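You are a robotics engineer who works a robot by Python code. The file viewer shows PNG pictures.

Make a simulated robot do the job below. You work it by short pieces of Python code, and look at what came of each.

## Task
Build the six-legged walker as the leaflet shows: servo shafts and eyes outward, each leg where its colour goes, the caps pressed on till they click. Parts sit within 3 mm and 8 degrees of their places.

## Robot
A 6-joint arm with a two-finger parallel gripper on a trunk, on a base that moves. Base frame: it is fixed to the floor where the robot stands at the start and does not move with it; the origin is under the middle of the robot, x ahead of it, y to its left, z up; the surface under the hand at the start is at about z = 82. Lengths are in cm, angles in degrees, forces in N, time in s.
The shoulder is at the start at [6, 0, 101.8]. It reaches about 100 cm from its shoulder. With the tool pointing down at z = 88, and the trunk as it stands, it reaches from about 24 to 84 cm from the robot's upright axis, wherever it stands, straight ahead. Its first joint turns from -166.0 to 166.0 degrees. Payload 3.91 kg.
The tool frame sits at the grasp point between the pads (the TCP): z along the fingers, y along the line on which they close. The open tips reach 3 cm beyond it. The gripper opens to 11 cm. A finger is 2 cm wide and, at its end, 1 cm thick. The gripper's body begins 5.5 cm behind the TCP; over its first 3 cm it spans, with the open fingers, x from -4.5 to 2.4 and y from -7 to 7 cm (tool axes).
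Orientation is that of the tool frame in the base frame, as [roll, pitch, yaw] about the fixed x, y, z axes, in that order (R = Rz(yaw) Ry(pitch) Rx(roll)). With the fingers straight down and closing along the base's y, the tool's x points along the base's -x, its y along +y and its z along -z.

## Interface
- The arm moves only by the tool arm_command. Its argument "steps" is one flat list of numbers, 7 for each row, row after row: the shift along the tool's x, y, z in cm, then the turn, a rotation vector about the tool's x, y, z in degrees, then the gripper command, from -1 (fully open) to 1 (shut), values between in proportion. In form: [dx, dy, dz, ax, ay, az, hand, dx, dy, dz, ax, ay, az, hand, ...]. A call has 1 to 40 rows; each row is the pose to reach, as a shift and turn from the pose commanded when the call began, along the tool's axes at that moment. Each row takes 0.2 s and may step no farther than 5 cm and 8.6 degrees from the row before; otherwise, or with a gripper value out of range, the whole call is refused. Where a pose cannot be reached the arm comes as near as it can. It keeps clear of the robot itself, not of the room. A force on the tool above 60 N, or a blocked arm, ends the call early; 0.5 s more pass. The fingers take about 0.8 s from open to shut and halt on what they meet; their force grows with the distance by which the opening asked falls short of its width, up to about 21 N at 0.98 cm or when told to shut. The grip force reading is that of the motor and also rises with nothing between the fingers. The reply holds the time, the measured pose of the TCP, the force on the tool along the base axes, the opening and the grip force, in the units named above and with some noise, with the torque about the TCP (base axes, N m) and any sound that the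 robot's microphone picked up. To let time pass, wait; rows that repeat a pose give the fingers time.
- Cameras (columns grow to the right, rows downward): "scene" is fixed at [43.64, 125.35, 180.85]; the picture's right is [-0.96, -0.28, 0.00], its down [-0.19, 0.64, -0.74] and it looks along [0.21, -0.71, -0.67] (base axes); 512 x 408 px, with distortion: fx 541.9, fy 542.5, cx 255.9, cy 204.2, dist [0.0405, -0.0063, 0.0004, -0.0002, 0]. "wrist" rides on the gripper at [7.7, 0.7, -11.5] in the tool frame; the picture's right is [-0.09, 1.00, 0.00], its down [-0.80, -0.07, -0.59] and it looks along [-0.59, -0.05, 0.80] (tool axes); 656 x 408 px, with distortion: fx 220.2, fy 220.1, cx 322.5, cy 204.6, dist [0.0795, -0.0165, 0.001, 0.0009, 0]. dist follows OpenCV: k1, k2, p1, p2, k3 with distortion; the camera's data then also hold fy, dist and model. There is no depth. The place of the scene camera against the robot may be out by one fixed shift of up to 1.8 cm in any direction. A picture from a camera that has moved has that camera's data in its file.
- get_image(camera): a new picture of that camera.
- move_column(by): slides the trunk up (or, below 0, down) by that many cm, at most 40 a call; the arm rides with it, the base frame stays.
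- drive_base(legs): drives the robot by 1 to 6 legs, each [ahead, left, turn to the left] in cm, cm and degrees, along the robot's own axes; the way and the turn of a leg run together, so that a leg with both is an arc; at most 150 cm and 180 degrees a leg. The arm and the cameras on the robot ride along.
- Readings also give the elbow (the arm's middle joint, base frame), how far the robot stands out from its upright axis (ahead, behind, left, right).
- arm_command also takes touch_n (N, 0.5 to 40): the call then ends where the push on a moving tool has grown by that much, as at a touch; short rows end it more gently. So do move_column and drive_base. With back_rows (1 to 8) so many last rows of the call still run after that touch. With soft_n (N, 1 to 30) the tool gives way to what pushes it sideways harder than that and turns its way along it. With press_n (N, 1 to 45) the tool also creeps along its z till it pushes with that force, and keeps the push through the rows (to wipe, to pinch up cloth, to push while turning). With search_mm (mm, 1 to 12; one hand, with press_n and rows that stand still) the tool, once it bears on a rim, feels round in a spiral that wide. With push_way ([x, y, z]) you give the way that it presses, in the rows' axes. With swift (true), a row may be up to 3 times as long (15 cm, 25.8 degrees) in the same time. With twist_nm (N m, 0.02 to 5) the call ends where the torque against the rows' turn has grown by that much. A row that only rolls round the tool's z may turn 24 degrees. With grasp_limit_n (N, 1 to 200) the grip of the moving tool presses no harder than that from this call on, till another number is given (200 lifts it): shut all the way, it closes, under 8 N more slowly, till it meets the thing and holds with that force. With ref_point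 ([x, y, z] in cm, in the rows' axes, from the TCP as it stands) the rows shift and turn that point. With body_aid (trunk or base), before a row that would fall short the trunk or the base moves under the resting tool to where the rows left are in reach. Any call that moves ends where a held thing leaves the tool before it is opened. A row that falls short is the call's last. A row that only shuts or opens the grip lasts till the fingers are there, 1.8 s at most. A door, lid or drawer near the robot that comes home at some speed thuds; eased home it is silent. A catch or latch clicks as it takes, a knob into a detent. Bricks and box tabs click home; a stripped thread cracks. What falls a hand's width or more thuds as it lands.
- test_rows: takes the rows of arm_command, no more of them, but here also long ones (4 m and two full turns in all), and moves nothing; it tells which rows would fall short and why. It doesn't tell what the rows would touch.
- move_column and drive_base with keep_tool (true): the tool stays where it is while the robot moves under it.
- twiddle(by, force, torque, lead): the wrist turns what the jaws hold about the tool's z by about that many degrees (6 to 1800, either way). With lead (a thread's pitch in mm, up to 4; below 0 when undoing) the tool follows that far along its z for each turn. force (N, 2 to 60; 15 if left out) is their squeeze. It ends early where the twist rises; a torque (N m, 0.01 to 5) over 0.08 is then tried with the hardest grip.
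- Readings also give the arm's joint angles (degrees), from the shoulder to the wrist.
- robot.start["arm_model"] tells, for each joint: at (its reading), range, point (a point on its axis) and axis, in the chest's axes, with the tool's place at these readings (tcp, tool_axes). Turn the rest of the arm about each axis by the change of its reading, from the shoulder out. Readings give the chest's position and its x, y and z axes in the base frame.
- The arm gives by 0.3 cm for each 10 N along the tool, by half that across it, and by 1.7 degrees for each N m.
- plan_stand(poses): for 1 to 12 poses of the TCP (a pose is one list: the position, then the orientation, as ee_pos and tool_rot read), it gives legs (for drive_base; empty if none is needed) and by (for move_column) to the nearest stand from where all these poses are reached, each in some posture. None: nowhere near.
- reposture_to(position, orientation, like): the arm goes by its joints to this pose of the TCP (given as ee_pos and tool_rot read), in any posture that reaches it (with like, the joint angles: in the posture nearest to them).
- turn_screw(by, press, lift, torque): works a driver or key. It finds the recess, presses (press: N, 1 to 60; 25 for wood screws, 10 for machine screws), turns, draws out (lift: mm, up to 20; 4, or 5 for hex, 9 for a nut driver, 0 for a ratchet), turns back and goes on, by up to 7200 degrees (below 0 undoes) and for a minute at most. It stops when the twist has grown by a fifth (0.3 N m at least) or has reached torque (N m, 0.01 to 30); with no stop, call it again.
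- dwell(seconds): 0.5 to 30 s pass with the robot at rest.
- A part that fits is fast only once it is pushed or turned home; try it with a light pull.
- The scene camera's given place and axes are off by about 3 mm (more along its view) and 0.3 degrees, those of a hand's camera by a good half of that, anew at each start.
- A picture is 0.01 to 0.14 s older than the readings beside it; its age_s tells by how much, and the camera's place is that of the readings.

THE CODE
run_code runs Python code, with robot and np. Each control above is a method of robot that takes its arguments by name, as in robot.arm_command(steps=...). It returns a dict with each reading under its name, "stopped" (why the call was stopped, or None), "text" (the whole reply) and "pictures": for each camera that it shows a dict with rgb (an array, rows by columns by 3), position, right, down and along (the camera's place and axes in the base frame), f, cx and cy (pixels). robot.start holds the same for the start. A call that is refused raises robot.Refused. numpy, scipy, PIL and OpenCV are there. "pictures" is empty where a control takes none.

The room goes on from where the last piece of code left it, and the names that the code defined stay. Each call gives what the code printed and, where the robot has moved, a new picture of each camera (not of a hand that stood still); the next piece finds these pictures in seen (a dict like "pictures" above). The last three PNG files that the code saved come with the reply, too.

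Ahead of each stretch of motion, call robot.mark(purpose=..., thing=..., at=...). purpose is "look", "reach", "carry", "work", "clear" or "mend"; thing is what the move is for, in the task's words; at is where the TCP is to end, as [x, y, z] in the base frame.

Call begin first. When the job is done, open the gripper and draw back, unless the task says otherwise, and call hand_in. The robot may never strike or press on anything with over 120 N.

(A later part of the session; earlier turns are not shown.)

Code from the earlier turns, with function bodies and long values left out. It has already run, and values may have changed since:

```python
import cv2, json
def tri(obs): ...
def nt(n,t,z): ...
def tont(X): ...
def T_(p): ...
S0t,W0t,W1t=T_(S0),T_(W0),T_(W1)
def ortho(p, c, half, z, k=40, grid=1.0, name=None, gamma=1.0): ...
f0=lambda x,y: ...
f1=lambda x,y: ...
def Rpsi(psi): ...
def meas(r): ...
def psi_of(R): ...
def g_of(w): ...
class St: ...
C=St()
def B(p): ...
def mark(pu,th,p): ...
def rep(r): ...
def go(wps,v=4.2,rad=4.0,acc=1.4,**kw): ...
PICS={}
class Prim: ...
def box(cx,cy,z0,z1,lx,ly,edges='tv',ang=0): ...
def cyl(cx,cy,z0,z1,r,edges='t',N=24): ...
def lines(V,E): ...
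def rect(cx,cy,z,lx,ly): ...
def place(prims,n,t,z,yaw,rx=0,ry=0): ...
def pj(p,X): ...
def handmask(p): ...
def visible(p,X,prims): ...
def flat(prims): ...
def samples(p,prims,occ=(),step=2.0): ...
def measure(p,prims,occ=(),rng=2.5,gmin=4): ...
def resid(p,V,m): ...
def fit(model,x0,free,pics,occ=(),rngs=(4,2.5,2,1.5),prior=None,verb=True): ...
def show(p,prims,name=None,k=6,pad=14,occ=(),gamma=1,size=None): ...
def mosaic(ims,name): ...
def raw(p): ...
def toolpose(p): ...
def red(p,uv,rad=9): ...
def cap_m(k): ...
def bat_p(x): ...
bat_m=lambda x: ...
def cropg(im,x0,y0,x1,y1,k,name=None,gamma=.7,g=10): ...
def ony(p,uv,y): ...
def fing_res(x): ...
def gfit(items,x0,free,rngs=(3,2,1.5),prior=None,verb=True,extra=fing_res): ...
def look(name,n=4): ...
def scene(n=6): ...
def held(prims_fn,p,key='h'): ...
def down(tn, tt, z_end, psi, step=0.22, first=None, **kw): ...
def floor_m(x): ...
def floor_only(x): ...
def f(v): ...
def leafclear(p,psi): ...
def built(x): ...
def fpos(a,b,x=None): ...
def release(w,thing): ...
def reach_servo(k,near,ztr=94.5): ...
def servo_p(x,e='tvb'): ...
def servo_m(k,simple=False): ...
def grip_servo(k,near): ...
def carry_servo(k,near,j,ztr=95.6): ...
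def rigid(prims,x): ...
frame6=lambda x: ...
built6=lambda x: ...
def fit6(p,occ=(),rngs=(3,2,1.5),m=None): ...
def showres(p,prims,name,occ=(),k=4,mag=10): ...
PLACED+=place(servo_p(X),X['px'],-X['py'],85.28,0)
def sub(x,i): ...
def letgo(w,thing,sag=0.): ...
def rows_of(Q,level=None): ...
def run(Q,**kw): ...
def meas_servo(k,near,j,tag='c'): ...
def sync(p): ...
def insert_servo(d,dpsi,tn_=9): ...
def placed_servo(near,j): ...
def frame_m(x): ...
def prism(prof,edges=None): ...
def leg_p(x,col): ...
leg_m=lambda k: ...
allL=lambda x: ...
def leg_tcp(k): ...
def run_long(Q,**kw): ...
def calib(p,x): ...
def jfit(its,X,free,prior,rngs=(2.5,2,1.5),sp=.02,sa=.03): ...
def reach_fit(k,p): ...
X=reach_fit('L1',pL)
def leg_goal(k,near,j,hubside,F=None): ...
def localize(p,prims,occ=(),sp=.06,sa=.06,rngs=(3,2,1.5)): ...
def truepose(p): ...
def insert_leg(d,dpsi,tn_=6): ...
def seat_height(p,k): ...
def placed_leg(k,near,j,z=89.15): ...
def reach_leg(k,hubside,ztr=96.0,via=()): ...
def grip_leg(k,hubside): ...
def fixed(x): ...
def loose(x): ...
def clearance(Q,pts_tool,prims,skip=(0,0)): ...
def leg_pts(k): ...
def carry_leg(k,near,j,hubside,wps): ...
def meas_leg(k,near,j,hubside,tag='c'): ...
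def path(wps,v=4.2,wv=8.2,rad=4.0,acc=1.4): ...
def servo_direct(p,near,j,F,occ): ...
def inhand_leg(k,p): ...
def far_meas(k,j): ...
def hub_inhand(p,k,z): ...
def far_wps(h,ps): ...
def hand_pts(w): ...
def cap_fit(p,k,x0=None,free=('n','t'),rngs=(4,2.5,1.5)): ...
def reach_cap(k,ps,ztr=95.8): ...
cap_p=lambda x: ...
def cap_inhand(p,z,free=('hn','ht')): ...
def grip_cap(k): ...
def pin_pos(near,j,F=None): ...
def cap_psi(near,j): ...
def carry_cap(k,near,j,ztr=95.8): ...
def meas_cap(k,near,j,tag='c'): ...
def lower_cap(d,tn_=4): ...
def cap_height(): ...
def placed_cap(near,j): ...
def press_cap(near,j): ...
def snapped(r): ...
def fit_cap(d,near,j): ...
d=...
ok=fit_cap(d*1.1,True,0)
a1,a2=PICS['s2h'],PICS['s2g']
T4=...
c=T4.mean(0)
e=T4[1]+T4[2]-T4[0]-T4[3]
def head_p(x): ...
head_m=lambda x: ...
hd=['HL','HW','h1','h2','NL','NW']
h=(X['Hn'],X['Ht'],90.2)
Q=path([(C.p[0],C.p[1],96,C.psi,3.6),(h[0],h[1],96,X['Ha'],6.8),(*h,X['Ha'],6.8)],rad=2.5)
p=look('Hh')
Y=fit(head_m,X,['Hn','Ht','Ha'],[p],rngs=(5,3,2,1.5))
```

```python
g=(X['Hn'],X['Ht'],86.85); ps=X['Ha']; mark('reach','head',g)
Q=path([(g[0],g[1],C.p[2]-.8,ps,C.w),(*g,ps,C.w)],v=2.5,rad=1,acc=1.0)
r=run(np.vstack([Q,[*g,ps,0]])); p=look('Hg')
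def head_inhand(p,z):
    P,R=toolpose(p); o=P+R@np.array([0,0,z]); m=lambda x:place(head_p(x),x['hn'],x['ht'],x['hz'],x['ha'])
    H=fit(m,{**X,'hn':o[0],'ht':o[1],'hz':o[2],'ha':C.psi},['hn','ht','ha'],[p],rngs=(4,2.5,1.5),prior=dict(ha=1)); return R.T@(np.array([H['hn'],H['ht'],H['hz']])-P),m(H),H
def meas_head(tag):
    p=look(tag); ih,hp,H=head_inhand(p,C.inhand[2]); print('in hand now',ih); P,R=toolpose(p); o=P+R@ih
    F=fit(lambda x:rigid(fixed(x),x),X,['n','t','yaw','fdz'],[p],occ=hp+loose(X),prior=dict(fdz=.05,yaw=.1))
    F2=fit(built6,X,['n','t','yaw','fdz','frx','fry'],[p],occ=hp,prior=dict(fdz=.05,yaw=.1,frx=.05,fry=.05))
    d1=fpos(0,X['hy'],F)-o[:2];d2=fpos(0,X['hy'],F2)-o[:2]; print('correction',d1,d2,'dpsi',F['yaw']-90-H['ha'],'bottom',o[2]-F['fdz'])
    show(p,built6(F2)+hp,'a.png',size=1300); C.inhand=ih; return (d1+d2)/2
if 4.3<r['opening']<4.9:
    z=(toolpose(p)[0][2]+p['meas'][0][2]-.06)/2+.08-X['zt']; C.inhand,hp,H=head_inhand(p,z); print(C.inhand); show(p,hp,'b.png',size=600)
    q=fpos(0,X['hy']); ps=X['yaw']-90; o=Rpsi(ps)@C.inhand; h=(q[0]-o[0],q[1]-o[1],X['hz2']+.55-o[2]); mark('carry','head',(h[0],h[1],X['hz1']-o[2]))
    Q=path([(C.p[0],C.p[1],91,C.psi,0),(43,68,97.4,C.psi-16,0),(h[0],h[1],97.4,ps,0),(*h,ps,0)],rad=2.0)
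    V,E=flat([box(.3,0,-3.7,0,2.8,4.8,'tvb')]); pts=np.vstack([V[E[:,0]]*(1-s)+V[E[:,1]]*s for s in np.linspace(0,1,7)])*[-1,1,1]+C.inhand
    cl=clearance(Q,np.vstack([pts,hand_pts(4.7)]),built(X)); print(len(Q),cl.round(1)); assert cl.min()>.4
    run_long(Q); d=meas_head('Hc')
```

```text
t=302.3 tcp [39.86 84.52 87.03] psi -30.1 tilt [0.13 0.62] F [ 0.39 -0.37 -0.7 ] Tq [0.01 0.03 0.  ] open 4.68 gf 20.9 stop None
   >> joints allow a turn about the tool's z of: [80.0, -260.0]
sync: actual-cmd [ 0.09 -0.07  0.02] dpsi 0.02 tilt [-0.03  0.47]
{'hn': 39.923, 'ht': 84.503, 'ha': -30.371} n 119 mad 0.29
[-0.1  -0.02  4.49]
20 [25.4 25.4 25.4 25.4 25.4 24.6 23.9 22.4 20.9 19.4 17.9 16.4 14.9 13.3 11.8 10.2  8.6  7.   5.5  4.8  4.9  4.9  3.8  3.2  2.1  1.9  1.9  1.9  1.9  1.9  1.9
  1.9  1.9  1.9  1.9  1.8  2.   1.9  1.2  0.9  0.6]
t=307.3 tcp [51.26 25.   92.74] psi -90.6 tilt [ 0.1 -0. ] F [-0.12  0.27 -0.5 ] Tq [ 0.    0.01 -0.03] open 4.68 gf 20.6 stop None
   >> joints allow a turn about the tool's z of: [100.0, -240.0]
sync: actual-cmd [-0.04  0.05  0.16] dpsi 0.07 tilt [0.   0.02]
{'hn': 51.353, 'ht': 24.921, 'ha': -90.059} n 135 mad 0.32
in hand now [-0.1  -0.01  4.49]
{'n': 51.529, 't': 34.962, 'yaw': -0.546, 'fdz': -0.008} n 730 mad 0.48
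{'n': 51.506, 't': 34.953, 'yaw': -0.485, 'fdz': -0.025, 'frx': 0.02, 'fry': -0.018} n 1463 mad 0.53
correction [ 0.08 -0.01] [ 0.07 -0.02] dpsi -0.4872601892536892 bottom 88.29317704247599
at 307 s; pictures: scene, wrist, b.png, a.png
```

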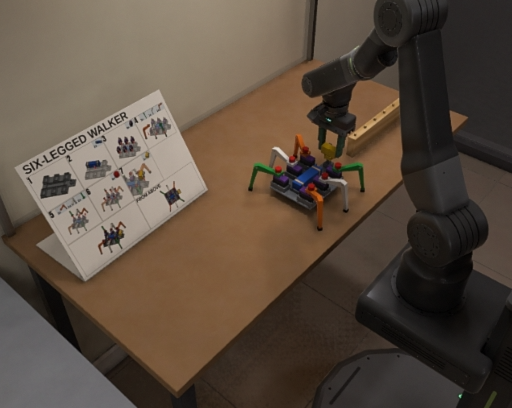

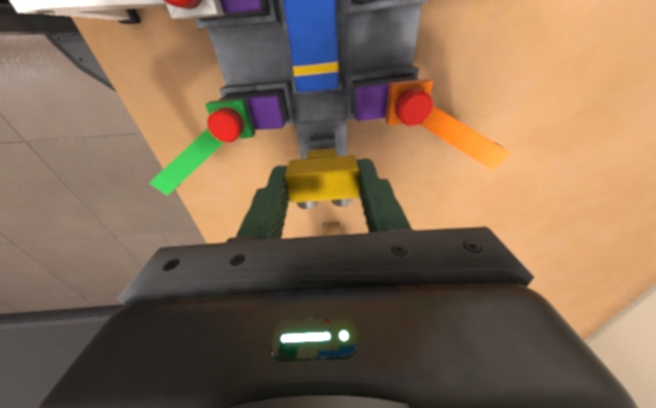

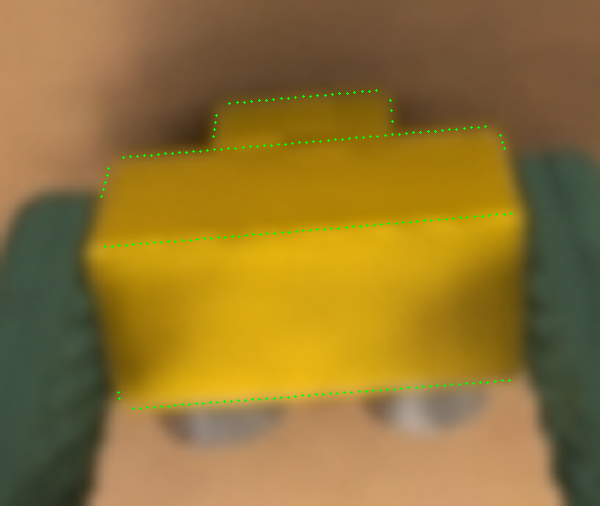

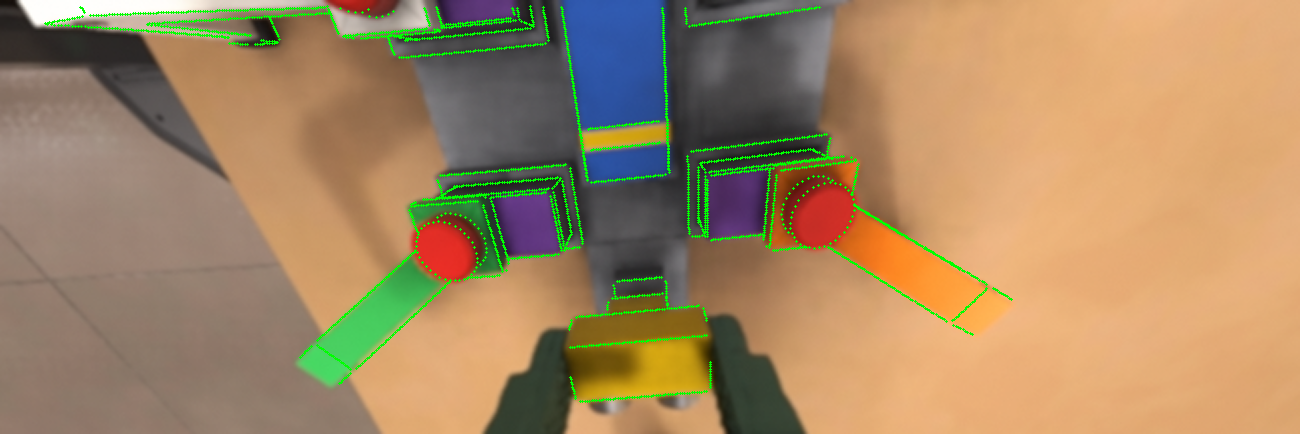

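```python
tn,tt=C.p[0]+d[0]*.85,C.p[1]+d[1]*.85; zs=X['hz1']+C.inhand[2]; mark('carry','head',(tn,tt,zs)); z0=C.p[2]
r=run([[tn,tt,z,C.psi-.15,0] for z in [z0-.1,z0-.25]+list(np.arange(z0-.45,zs-.6,-.2))],touch_n=7)
d=meas_head('Hi'); cropg(PICS['Hi']['rgb'],260,110,390,220,8,'b.png');
```

```text
t=310.3 tcp [51.43 25.03 91.15] psi -90.6 tilt [-0.  -0.1] F [-0.35 -1.15  0.3 ] Tq [-0.03  0.03 -0.01] open 4.68 gf 20.6 stop stopped in row 12: the force on the tool changed by as much as was asked; the commanded pose now lies on the row's line, as far along as the tool got
   >> joints allow a turn about the tool's z of: [100.0, -240.0]
   >> stopped in row 12: the force on the tool changed by as much as was asked; the commanded pose now lies on the row's line, as far along as the tool got
sync: actual-cmd [-0.09  0.06 -0.32] dpsi 0.16 tilt [ 0.02 -0.05]
{'hn': 51.338, 'ht': 25.007, 'ha': -90.113} n 134 mad 0.31
in hand now [-0.08 -0.01  4.49]
{'n': 51.427, 't': 34.987, 'yaw': -0.472, 'fdz': -0.273} n 722 mad 0.49
{'n': 51.413, 't': 34.975, 'yaw': -0.481, 'fdz': -0.29, 'frx': -0.303, 'fry': -0.252} n 1430 mad 0.59
correction [ 0.01 -0.08] [-0.01 -0.09] dpsi -0.359678364225374 bottom 86.60728350345346
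at 310 s; pictures: scene, wrist, a.png, b.png
```

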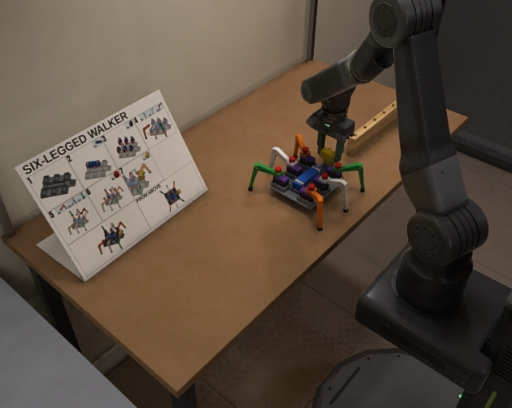

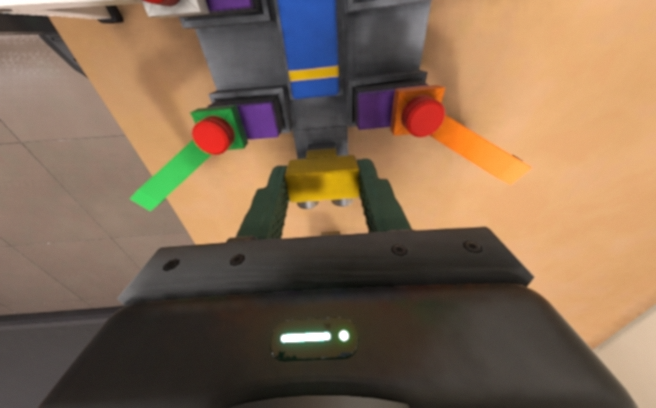

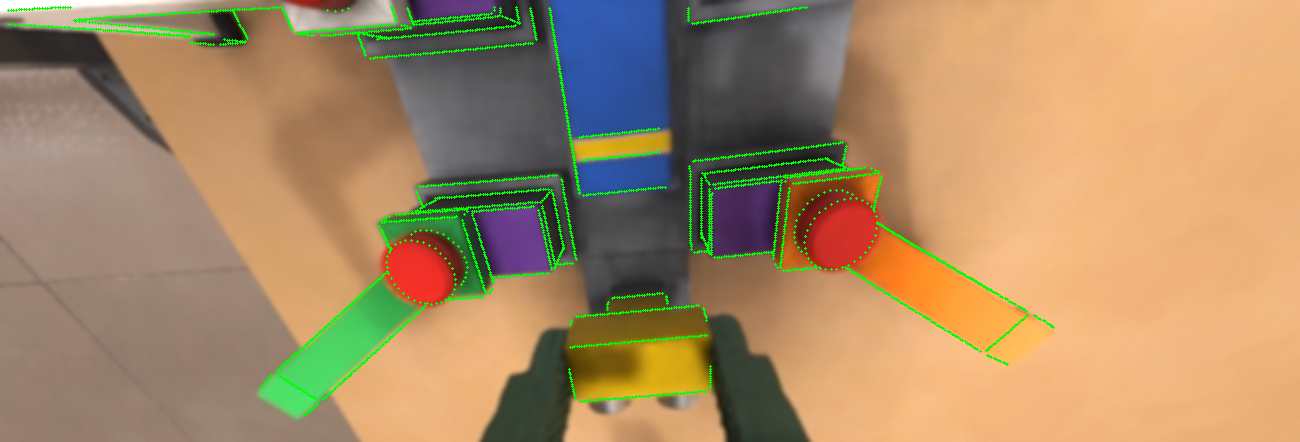

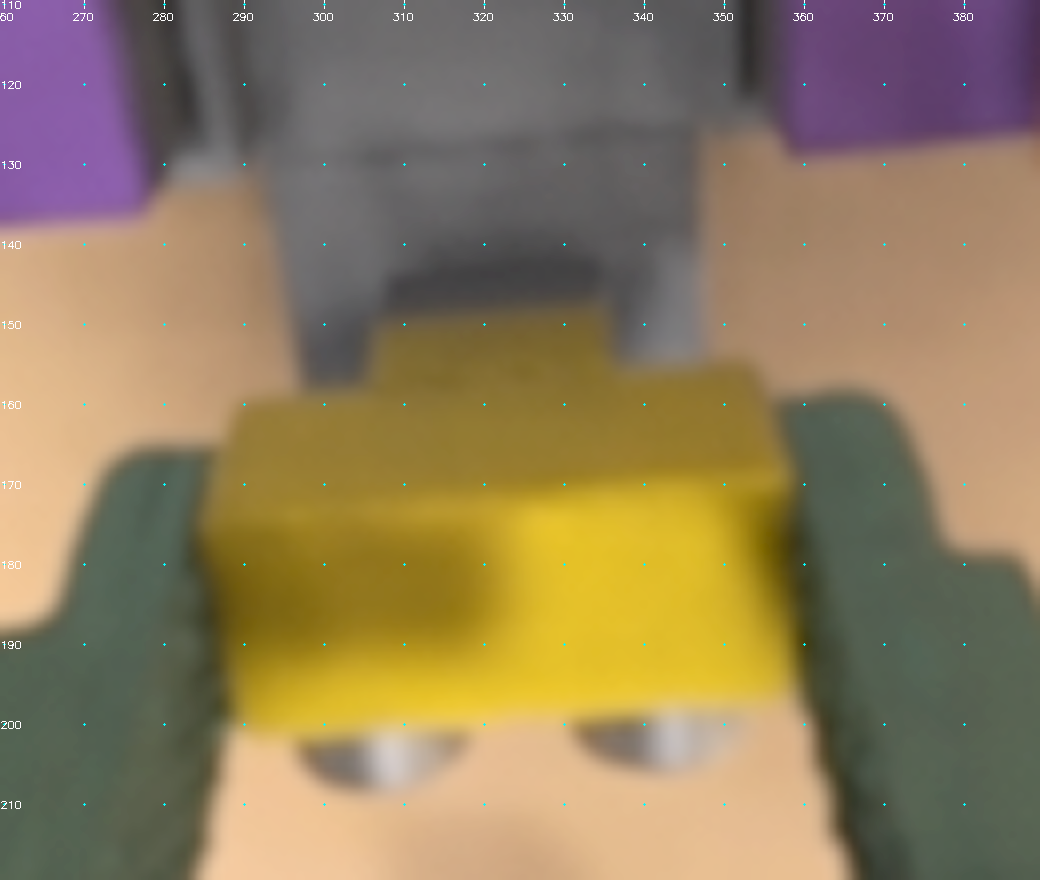

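```python
PLACED.extend(place(head_p(X),0,X['hy'],X['hz1'],-90))
letgo(7.0,'head')
e=(49,27,106); mark('clear','head',e)
r=go([(C.p[0],C.p[1],97,C.psi,7.5),(*e,C.psi,11)],rad=3)
p=look('end',6); S9=scene(10)
F=fit(built6,X,['n','t','yaw','fdz'],[p],prior=dict(fdz=.05)); show(p,built6(F),'a.png',size=1300)
Fs=fit(built6,X,['n','t','yaw'],[S9]); cropg(S9['rgb'],235,120,380,240,9,'b.png',gamma=.8,g=1000)
ims=[cv2.resize(S0t['rgb'],None,fx=1.6,fy=1.6),cv2.resize(S9['rgb'],None,fx=1.6,fy=1.6)]; mosaic(ims,'c.png')
```

```text
t=311.3 tcp [51.26 25.01 90.98] psi -90.6 tilt [ 0. -0.] F [-0.14 -0.17  0.3 ] Tq [ 0.03 -0.04 -0.02] open 7.0 gf 0.1 stop None
   >> mean force: [-0.47, -0.46, -0.13]
   >> joints allow a turn about the tool's z of: [100.0, -240.0]
t=313.1 tcp [ 49.03  26.95 106.15] psi -90.7 tilt [ 0.1 -0. ] F [-0.01 -0.22  0.1 ] Tq [ 0.02  0.03 -0.04] open 10.79 gf 0.1 stop None
   >> joints allow a turn about the tool's z of: [90.0, -240.0]
sync: actual-cmd [0.02 0.03 0.06] dpsi -0.35 tilt [-0.01  0.05]
{'n': 51.384, 't': 35.028, 'yaw': -0.382, 'fdz': -0.176} n 1402 mad 0.36
{'n': 51.55, 't': 34.824, 'yaw': -0.193} n 985 mad 0.25
at 313 s; pictures: scene, wrist, a.png, b.png, c.png
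```

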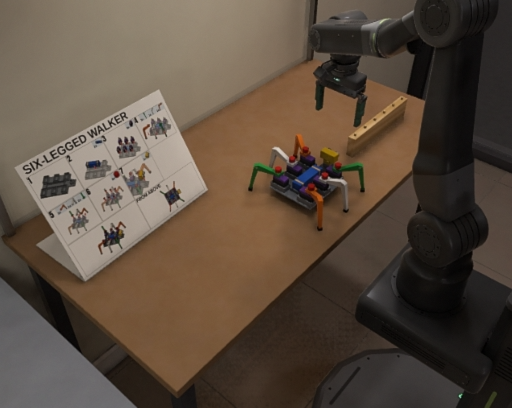

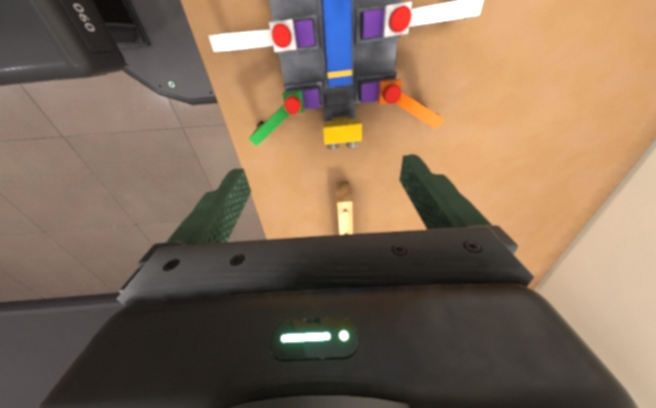

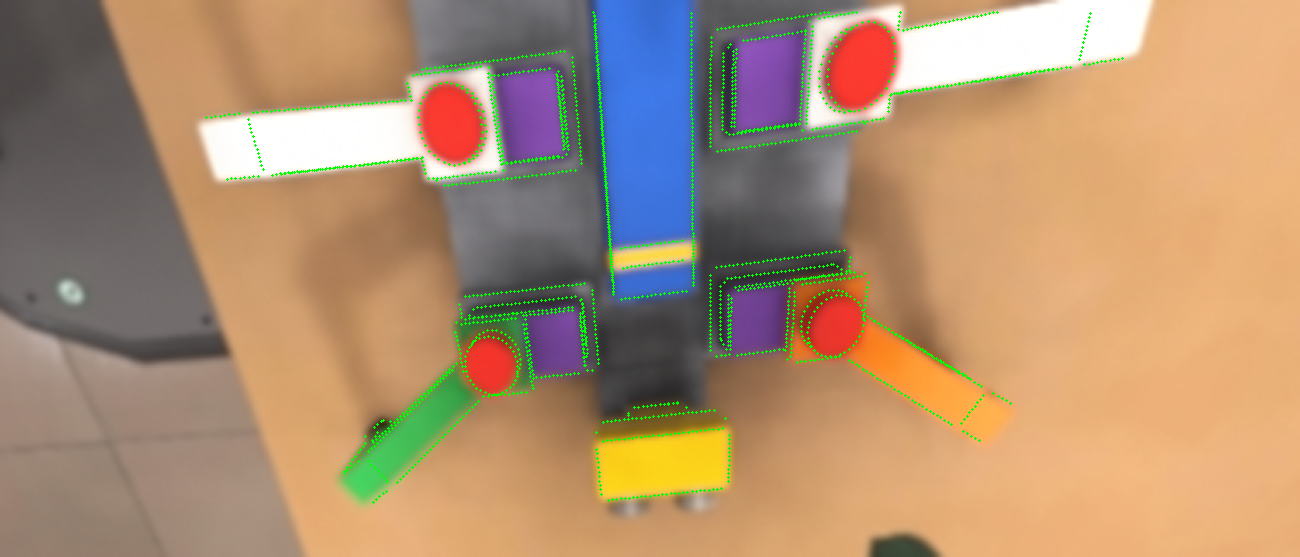

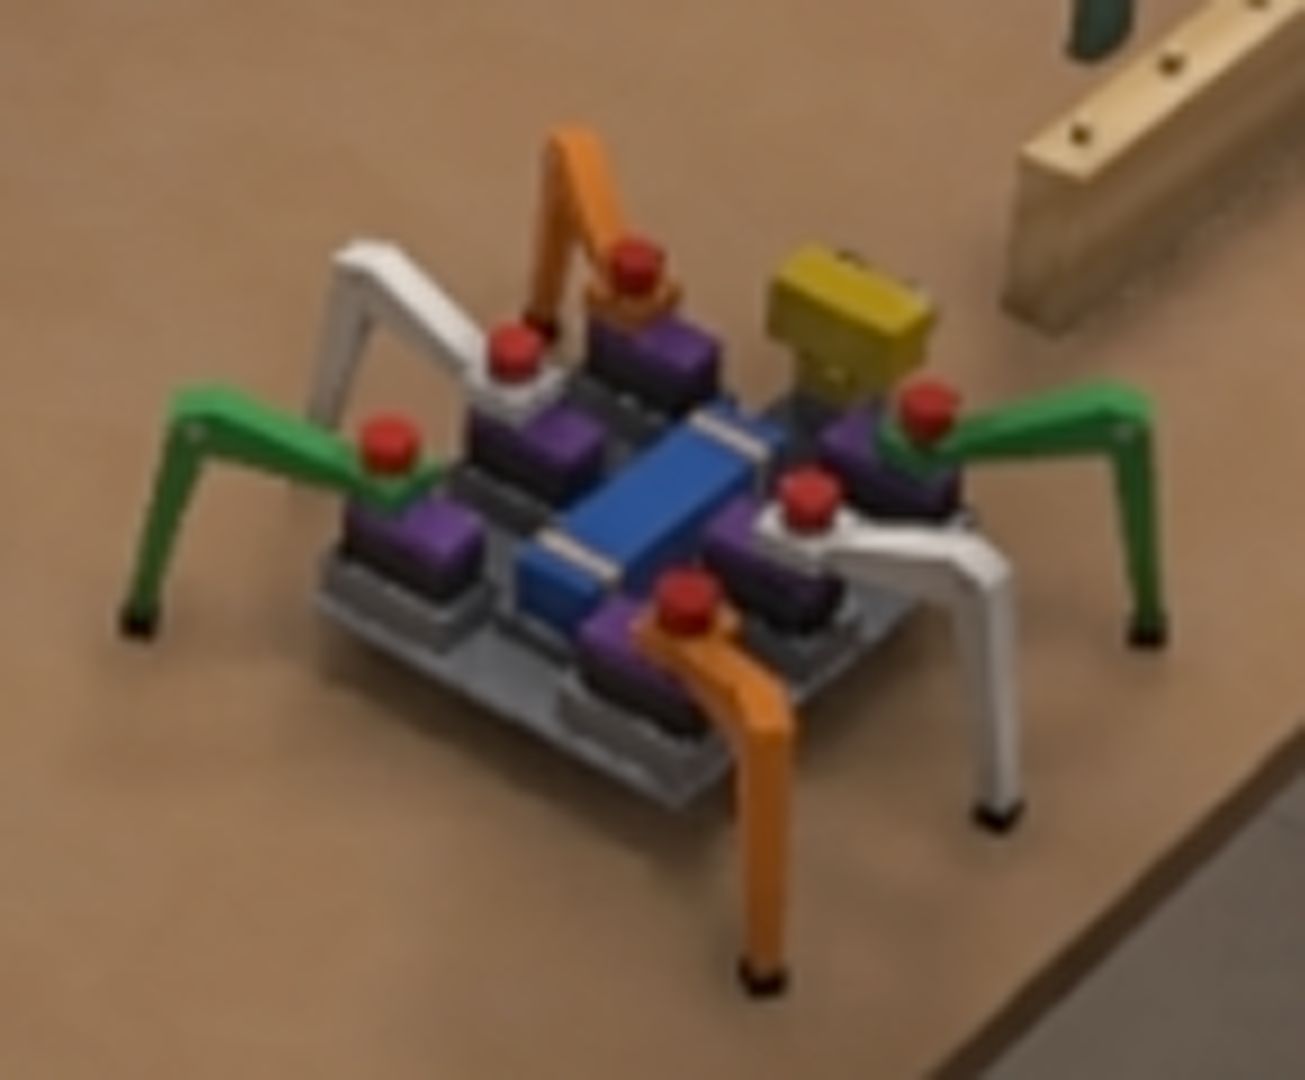

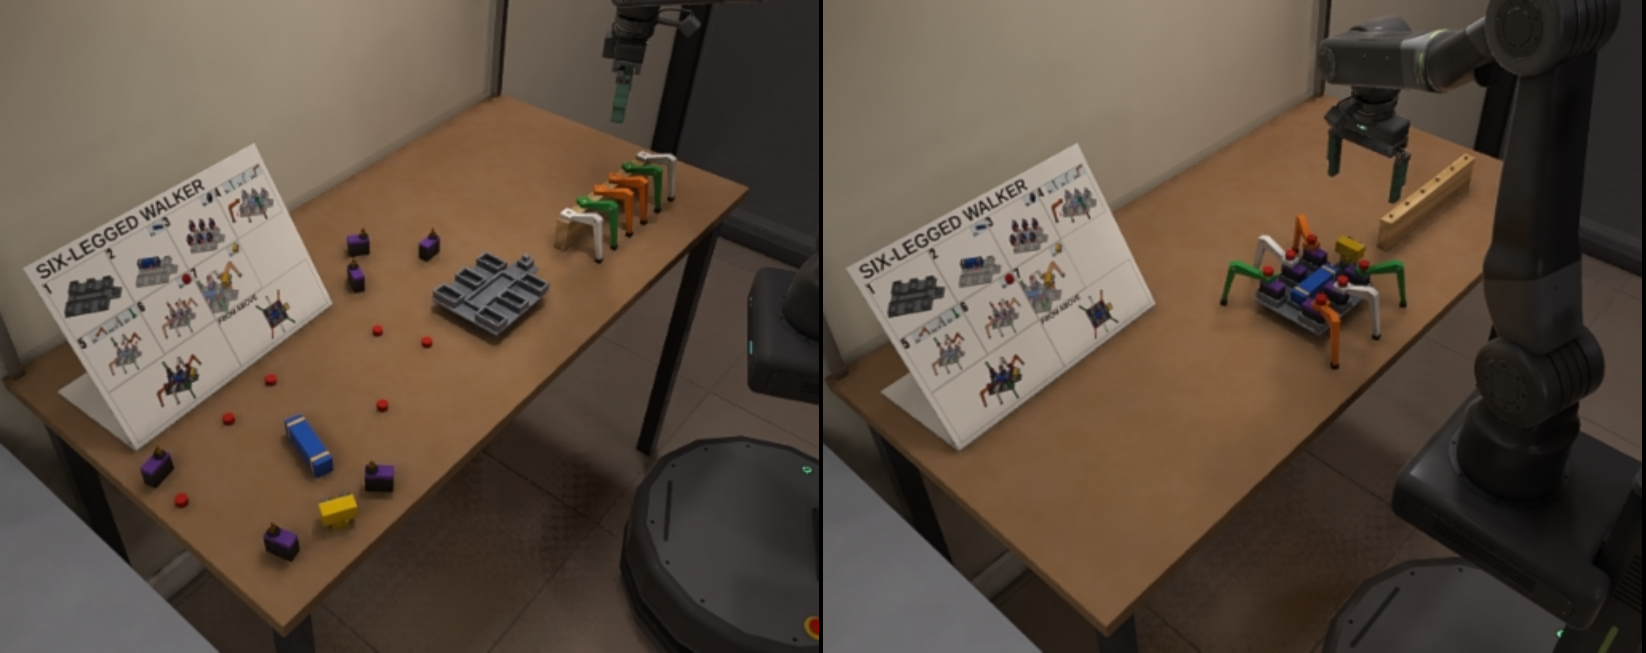

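Request:
hand_in()

```text
Handed in.
```

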